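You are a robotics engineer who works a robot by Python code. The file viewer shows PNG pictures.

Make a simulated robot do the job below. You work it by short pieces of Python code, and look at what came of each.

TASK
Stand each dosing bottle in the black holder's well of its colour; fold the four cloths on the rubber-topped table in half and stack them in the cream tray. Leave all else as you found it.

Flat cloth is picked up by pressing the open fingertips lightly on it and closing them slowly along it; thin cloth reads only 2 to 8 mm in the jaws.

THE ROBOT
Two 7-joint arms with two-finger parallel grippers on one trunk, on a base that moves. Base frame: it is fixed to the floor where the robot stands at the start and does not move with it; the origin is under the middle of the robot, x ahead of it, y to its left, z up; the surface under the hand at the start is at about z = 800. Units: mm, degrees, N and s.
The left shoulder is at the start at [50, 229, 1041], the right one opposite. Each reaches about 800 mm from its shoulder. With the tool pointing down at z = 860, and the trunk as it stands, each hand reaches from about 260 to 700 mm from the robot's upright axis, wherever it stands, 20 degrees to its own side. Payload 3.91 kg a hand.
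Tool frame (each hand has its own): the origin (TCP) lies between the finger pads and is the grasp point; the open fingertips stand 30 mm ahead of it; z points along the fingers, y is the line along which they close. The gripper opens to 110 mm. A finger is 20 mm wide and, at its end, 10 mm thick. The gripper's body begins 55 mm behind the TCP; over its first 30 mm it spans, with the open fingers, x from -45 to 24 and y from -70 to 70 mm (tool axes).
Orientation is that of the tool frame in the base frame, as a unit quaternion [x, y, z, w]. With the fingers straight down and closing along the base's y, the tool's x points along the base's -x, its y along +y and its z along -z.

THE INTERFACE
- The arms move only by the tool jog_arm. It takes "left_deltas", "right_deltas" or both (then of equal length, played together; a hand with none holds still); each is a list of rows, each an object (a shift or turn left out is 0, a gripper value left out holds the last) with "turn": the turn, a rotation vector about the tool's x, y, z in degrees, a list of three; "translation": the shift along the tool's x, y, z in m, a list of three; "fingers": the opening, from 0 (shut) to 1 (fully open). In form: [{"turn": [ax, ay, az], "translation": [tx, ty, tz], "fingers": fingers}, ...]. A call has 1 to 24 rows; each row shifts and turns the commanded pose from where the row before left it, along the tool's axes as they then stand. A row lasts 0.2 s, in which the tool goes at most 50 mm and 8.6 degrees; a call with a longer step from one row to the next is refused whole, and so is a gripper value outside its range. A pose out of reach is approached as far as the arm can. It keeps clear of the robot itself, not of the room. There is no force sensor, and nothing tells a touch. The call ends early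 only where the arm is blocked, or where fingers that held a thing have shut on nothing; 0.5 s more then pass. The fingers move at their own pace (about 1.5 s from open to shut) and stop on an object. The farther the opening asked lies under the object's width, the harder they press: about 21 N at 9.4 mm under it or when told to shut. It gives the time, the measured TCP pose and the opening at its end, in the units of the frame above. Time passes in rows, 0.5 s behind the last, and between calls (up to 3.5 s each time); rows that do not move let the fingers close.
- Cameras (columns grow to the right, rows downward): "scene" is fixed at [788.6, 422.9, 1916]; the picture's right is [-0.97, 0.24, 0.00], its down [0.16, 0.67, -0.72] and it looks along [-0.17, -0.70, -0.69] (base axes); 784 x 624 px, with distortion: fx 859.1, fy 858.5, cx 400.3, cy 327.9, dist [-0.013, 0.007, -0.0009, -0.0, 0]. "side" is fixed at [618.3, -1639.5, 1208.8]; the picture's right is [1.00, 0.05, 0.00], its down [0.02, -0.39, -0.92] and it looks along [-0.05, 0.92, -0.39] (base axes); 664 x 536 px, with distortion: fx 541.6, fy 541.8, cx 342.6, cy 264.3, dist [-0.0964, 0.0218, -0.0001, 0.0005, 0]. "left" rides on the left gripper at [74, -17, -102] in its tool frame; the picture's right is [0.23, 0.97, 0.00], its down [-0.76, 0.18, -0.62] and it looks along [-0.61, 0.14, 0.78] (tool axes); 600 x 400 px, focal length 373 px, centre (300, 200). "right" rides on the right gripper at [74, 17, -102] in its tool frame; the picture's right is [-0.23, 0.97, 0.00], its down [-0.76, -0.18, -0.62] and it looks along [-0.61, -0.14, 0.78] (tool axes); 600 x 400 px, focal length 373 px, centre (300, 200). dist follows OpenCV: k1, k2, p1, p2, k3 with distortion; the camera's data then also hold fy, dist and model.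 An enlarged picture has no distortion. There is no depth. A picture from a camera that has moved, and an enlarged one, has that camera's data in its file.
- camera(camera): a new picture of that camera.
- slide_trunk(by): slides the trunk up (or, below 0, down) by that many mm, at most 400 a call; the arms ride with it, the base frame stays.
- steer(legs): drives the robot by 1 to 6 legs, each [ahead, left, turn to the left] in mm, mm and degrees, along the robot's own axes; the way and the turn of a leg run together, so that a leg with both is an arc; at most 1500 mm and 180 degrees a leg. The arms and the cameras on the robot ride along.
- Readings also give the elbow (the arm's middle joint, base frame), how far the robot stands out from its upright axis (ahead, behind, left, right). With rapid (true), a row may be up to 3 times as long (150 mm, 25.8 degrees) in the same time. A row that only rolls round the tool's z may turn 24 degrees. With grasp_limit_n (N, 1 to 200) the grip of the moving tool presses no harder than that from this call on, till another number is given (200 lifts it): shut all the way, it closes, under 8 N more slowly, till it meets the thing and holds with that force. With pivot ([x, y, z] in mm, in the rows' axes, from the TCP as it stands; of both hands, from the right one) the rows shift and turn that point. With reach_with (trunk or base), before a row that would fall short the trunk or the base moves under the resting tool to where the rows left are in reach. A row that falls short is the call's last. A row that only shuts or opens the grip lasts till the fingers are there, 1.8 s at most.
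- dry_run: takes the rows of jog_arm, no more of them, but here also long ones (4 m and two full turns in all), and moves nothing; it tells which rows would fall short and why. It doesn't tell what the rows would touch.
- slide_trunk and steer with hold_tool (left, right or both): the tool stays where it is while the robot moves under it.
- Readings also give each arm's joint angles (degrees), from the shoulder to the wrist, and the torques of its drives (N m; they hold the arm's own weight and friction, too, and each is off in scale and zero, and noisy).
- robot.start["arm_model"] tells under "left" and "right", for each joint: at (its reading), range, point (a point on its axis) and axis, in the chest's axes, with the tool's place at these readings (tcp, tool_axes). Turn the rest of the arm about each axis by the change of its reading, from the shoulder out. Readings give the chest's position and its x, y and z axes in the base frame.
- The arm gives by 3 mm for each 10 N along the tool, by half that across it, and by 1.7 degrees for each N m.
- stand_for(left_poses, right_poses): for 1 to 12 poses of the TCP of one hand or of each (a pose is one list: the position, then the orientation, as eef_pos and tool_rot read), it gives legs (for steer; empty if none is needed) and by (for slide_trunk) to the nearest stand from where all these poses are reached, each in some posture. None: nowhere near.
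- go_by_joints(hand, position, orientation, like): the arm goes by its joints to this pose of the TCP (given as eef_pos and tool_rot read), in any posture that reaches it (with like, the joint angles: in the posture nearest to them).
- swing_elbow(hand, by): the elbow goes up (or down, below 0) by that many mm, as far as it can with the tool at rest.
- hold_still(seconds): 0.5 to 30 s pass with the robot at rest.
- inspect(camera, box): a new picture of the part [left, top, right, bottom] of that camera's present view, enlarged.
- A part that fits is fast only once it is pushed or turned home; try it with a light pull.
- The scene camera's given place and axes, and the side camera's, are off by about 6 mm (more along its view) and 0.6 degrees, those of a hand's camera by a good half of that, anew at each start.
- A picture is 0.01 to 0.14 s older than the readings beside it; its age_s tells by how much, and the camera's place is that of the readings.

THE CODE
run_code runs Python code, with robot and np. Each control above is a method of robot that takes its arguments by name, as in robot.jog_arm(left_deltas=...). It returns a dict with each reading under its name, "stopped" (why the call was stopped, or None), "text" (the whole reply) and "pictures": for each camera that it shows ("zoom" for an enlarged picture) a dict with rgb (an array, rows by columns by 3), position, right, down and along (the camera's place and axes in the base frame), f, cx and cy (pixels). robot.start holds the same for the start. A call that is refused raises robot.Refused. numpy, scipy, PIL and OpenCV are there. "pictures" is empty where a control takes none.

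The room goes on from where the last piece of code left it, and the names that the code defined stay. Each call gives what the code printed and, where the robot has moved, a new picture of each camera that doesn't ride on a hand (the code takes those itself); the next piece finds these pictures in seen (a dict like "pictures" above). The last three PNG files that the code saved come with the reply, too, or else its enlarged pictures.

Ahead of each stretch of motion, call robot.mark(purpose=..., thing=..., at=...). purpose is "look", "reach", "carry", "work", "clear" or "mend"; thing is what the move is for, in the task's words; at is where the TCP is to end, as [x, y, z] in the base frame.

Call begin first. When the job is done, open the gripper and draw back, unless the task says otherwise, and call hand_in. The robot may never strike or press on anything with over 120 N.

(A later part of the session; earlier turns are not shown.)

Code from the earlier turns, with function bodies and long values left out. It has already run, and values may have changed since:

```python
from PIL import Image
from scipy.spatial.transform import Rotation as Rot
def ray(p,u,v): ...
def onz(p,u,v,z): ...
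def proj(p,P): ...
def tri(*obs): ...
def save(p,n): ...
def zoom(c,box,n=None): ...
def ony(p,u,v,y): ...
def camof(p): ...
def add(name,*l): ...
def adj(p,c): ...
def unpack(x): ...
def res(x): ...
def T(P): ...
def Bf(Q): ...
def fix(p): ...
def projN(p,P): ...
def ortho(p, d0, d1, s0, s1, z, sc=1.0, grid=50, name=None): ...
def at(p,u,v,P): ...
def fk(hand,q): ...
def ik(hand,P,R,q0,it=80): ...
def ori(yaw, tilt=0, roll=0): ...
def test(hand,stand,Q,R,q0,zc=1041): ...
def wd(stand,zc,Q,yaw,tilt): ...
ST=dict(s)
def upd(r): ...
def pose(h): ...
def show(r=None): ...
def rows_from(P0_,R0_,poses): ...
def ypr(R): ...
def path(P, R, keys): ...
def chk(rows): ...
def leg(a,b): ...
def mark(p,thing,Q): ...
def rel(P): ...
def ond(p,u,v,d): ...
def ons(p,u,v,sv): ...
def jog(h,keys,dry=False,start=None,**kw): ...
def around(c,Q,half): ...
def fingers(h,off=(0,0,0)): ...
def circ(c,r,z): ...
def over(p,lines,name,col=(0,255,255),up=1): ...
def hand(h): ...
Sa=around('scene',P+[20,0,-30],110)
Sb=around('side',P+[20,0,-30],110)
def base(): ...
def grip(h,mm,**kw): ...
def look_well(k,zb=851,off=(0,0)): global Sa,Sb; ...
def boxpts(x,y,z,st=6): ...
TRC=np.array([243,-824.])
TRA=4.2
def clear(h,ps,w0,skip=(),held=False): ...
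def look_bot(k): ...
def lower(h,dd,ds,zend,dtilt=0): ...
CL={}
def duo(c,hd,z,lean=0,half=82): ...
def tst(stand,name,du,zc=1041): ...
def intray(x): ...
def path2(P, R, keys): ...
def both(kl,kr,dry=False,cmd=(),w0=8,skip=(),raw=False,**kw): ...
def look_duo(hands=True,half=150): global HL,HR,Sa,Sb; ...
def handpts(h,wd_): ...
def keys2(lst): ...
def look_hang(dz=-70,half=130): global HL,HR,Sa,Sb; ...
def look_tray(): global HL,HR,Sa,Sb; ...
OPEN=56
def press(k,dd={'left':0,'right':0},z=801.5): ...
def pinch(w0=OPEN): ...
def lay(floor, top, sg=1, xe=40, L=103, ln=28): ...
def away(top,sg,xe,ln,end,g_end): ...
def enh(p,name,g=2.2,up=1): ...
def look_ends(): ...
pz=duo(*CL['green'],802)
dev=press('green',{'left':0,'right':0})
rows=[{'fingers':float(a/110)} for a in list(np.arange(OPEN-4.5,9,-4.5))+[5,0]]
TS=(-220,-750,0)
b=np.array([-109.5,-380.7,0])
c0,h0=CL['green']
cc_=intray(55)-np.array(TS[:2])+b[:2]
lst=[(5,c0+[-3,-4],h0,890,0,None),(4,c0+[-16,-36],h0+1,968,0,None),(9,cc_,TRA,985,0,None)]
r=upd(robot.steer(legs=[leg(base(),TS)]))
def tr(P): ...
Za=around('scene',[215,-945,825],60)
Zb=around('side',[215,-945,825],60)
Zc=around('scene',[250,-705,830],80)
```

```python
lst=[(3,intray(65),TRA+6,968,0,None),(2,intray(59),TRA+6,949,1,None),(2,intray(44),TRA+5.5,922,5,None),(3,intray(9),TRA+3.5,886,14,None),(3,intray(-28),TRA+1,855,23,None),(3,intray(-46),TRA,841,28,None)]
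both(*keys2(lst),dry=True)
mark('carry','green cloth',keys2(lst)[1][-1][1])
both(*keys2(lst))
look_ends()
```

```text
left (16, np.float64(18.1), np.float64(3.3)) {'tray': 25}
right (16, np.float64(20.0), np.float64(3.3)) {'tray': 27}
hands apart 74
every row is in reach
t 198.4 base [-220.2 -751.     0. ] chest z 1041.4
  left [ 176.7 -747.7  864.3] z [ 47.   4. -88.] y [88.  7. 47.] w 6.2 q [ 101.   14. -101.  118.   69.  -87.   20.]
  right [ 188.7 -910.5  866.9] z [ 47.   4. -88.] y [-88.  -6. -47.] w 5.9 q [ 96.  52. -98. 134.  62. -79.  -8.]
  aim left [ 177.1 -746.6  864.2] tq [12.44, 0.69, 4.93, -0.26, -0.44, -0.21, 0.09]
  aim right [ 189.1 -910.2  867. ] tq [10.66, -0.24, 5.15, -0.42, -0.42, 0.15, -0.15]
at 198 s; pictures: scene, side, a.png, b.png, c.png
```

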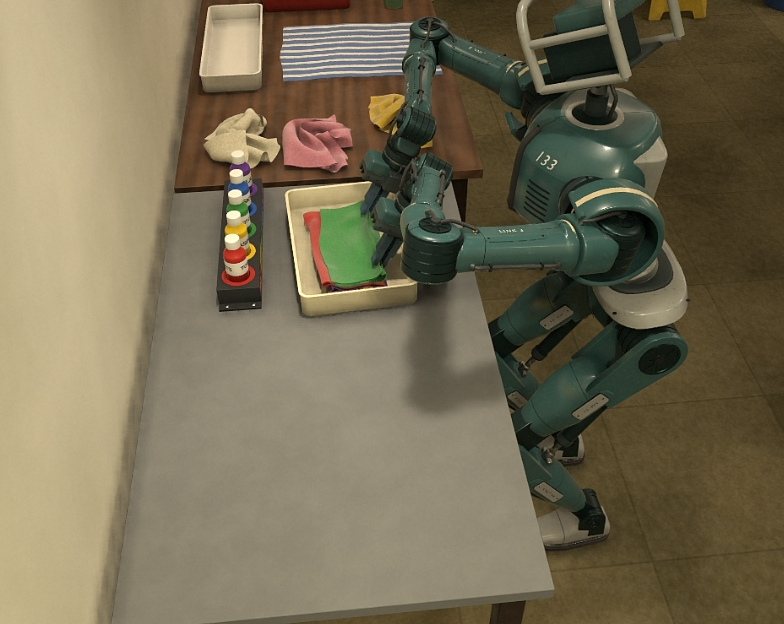

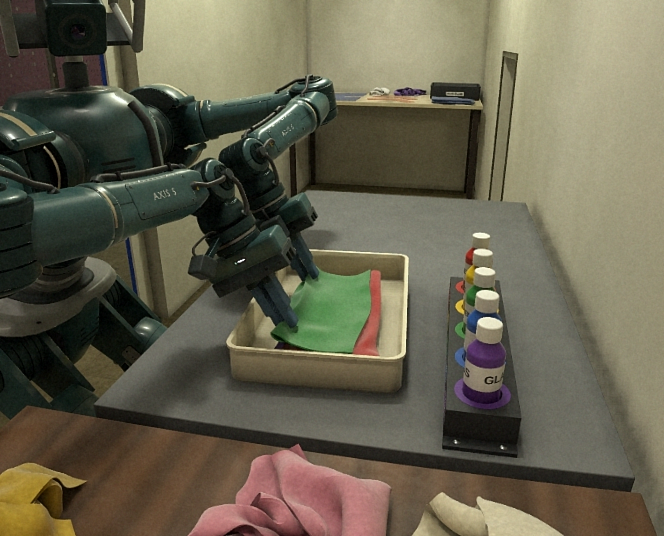

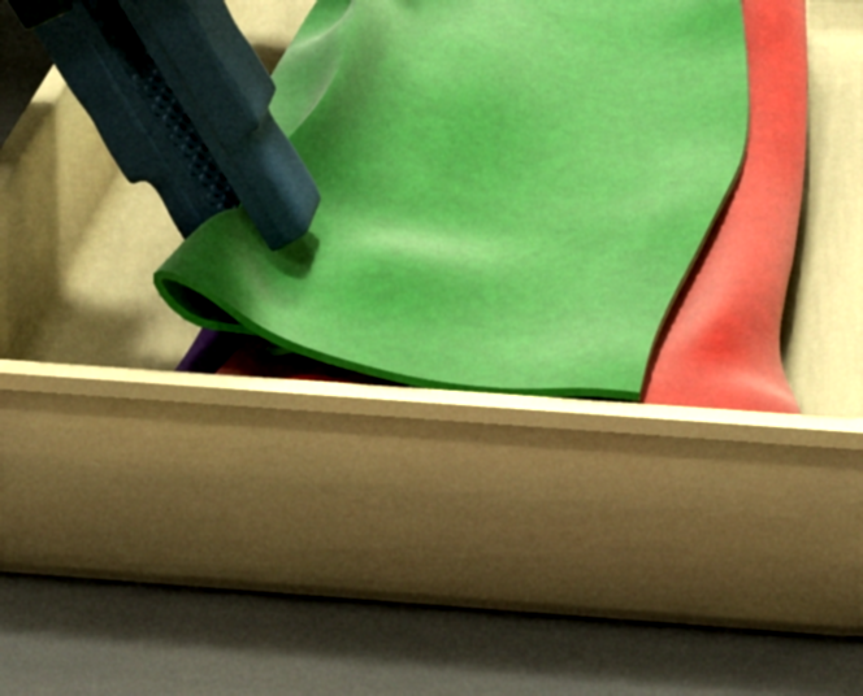

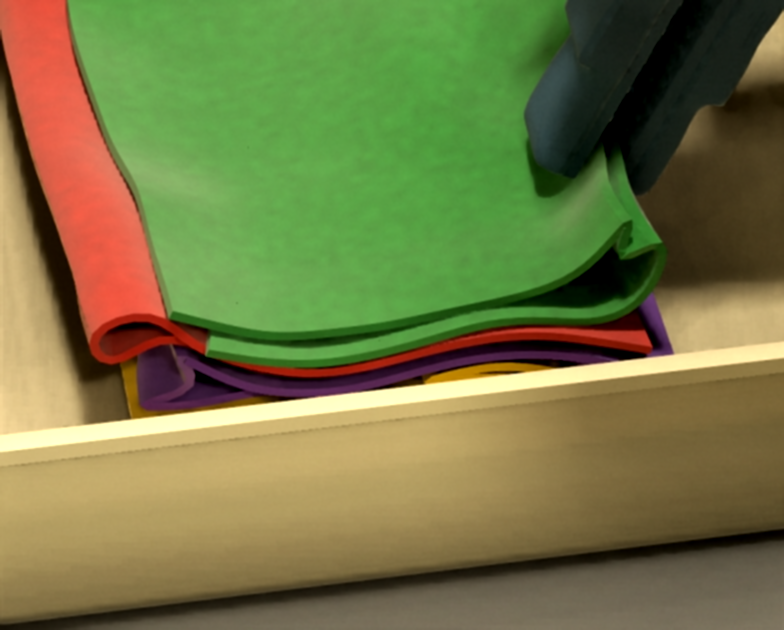

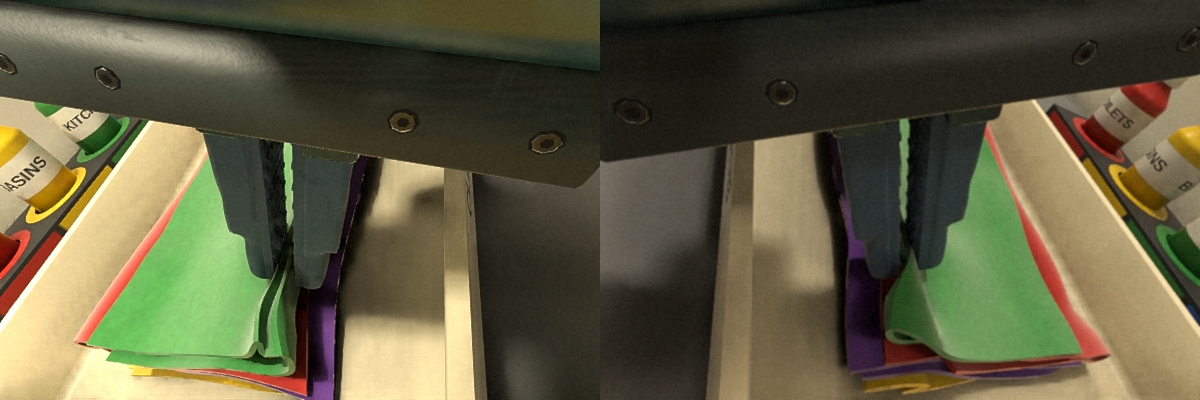

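```python
z5=zoom('right',[70,0,380,110]);z5['rgb']=z5['rgb'][::-1,::-1];enh(z5,'a.png',2.0,2)
z6=zoom('left',[250,0,540,110]);z6['rgb']=z6['rgb'][::-1,::-1];enh(z6,'b.png',1.2,2)
z4=around('scene',[235,-930,830],85);enh(z4,'c.png',1.3)
```

```text
at 198 s; pictures: a.png, b.png, c.png
```

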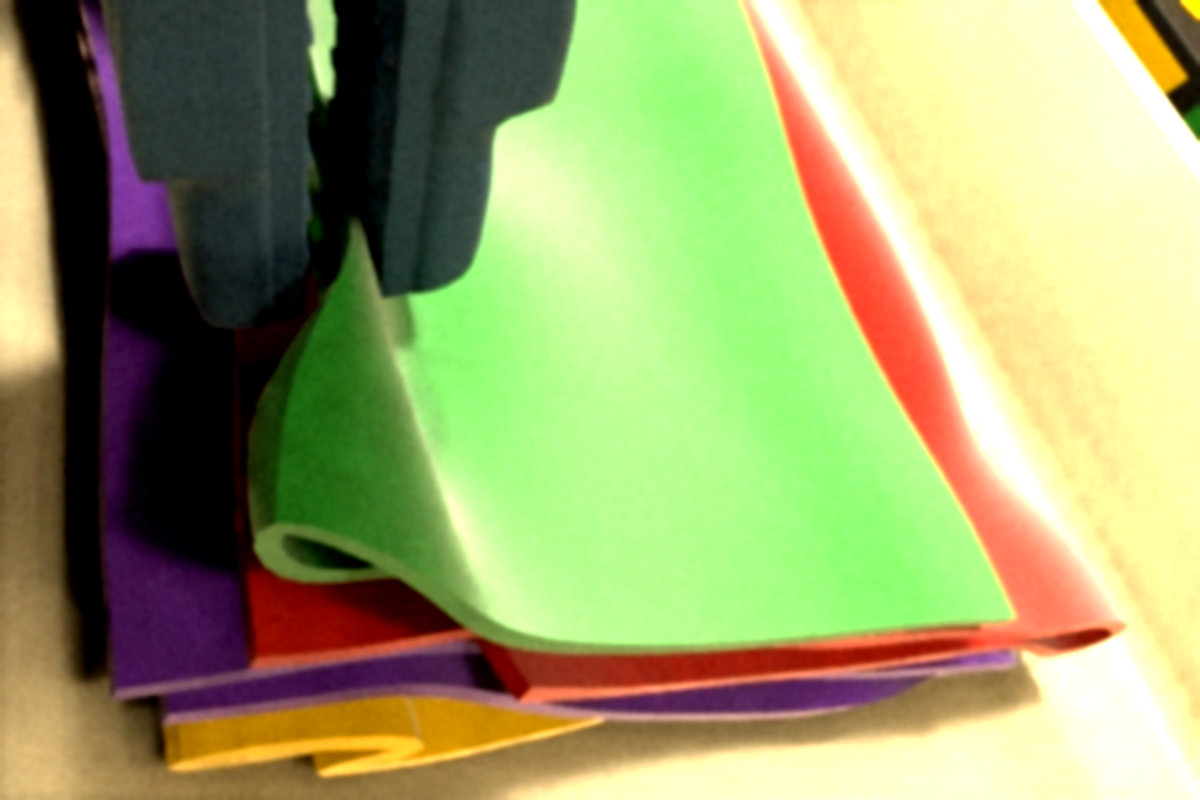

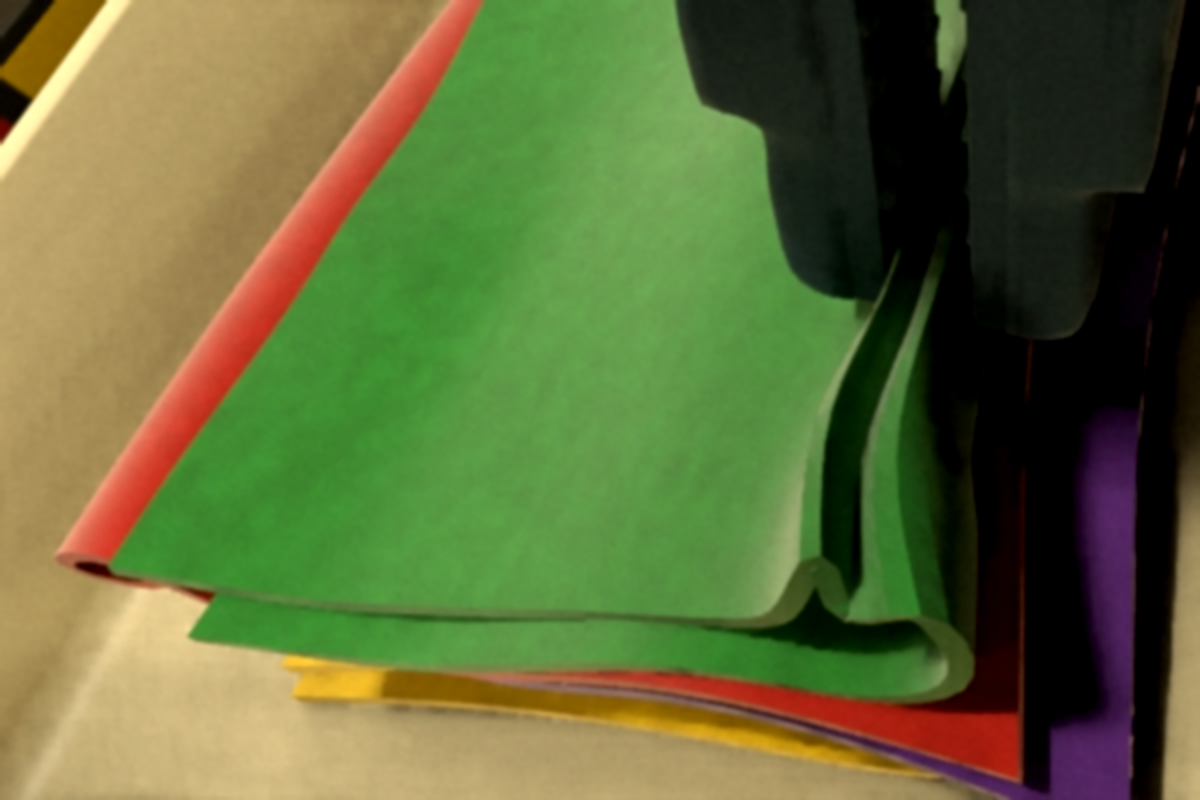

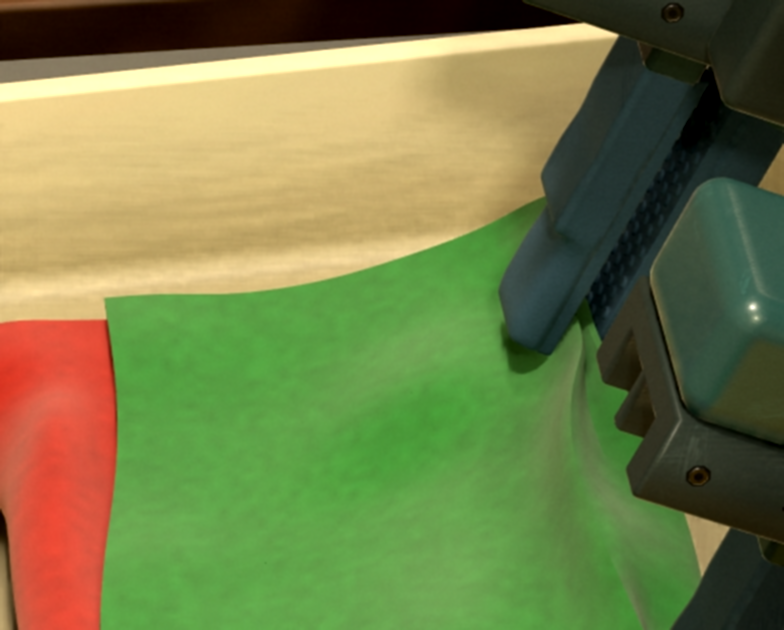

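```python
lst=[(2,intray(-47),TRA,841,28,22),(3,intray(-62),TRA,873,26,22),(3,intray(-72),TRA,925,16,60),(5,intray(-105)+[0,30],TRA,1000,4,110)]
both(*keys2(lst),dry=True,cmd=['left','right'])
mark('clear','green cloth',keys2(lst)[1][-1][1])
both(*keys2(lst),cmd=['left','right'])
z3=around('side',[300,-880,850],200);enh(z3,'a.png',1.3,1.4)
z4=around('scene',[320,-850,840],230);save(z4,'b.png')
HL,HR=hand('left'),hand('right')
Image.fromarray(np.hstack([HL['rgb'][::-1,::-1],HR['rgb'][::-1,::-1]])).save('c.png')
```

```text
left (13, np.float64(22.4), np.float64(3.9)) {'tray': 13}
right (13, np.float64(22.4), np.float64(3.9)) {'tray': 16}
hands apart 74
every row is in reach
t 201.7 base [-220.3 -750.8    0. ] chest z 1041.2
  left [ 129.5 -721.1 1027. ] z [   7.    1. -100.] y [99.  7.  7.] w 109.8 q [ 111.   21.  -79.  108.  111. -101.    5.]
  right [ 141.9 -883.9 1029.1] z [   7.    0. -100.] y [-99.  -7.  -7.] w 110.0 q [ 115.   41.  -84.  115.  114. -100.  -16.]
  aim left [ 130.2 -720.1 1026.6] tq [12.83, 0.61, 5.31, -2.22, -0.04, -0.08, -0.04]
  aim right [ 142.2 -883.6 1029.4] tq [11.34, -0.68, 5.39, -2.6, 0.09, 0.06, -0.11]
at 202 s; pictures: scene, side, a.png, b.png, c.png
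```

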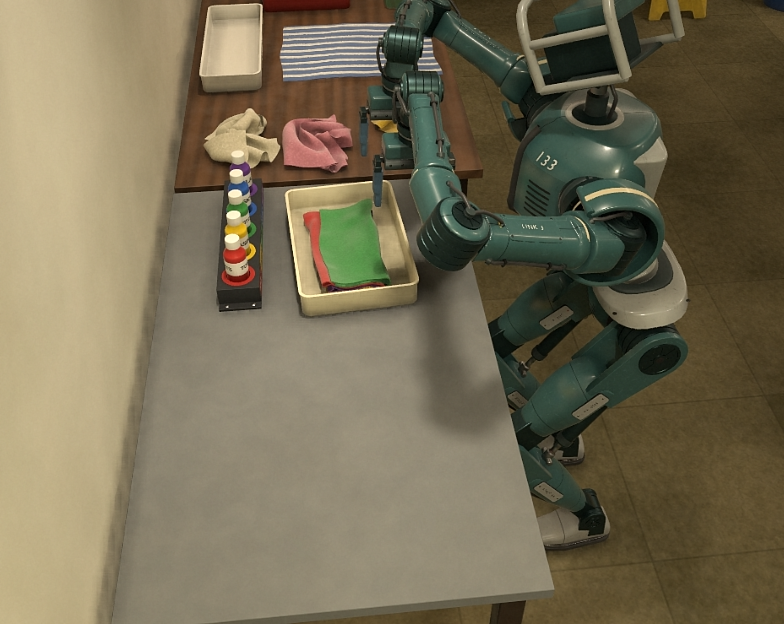

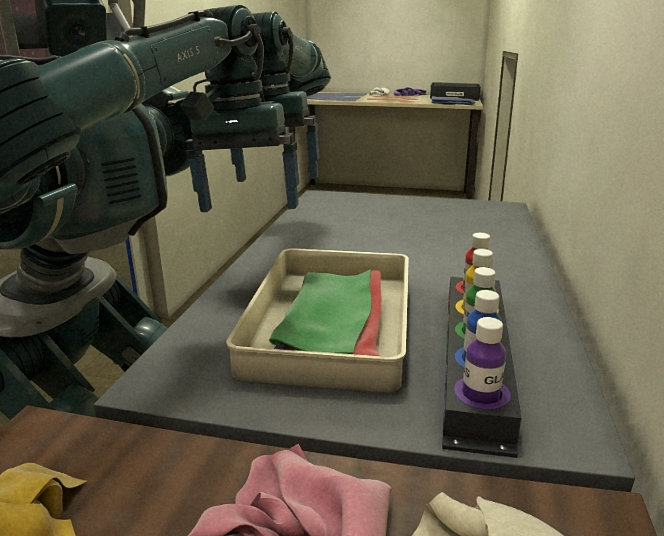

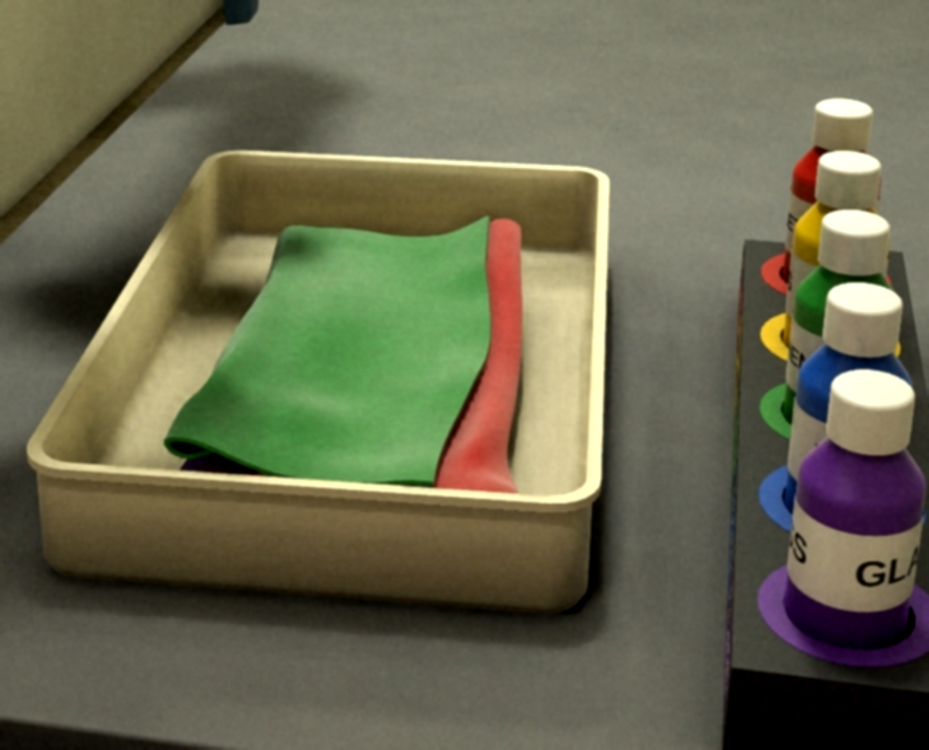

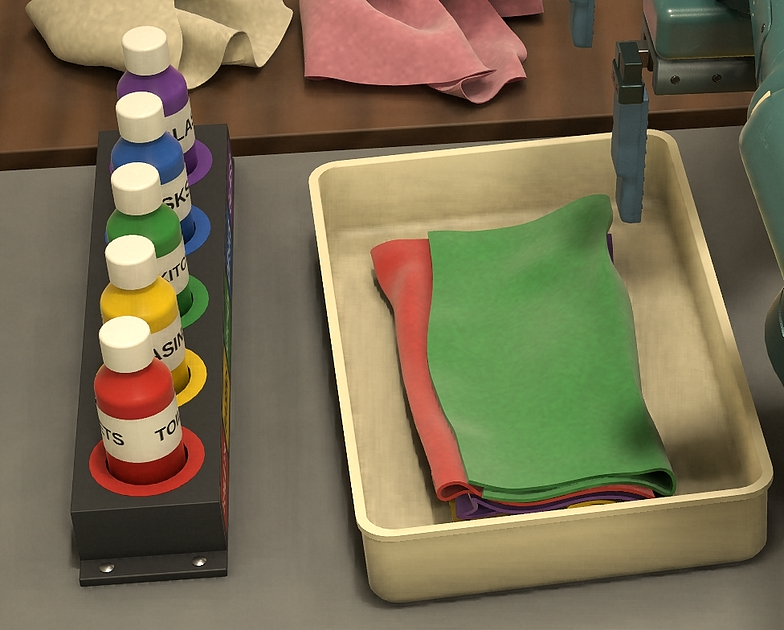

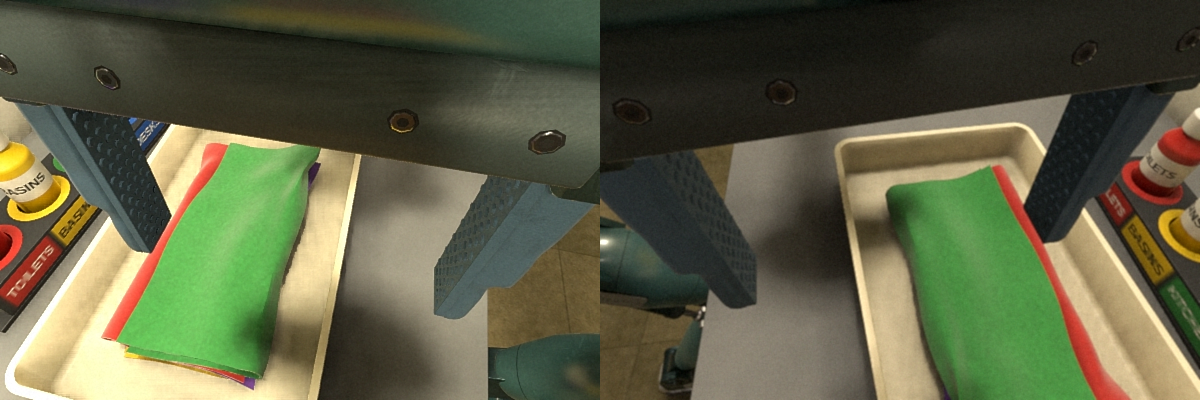

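Request:
hand_in()

```text
Handed in.
```

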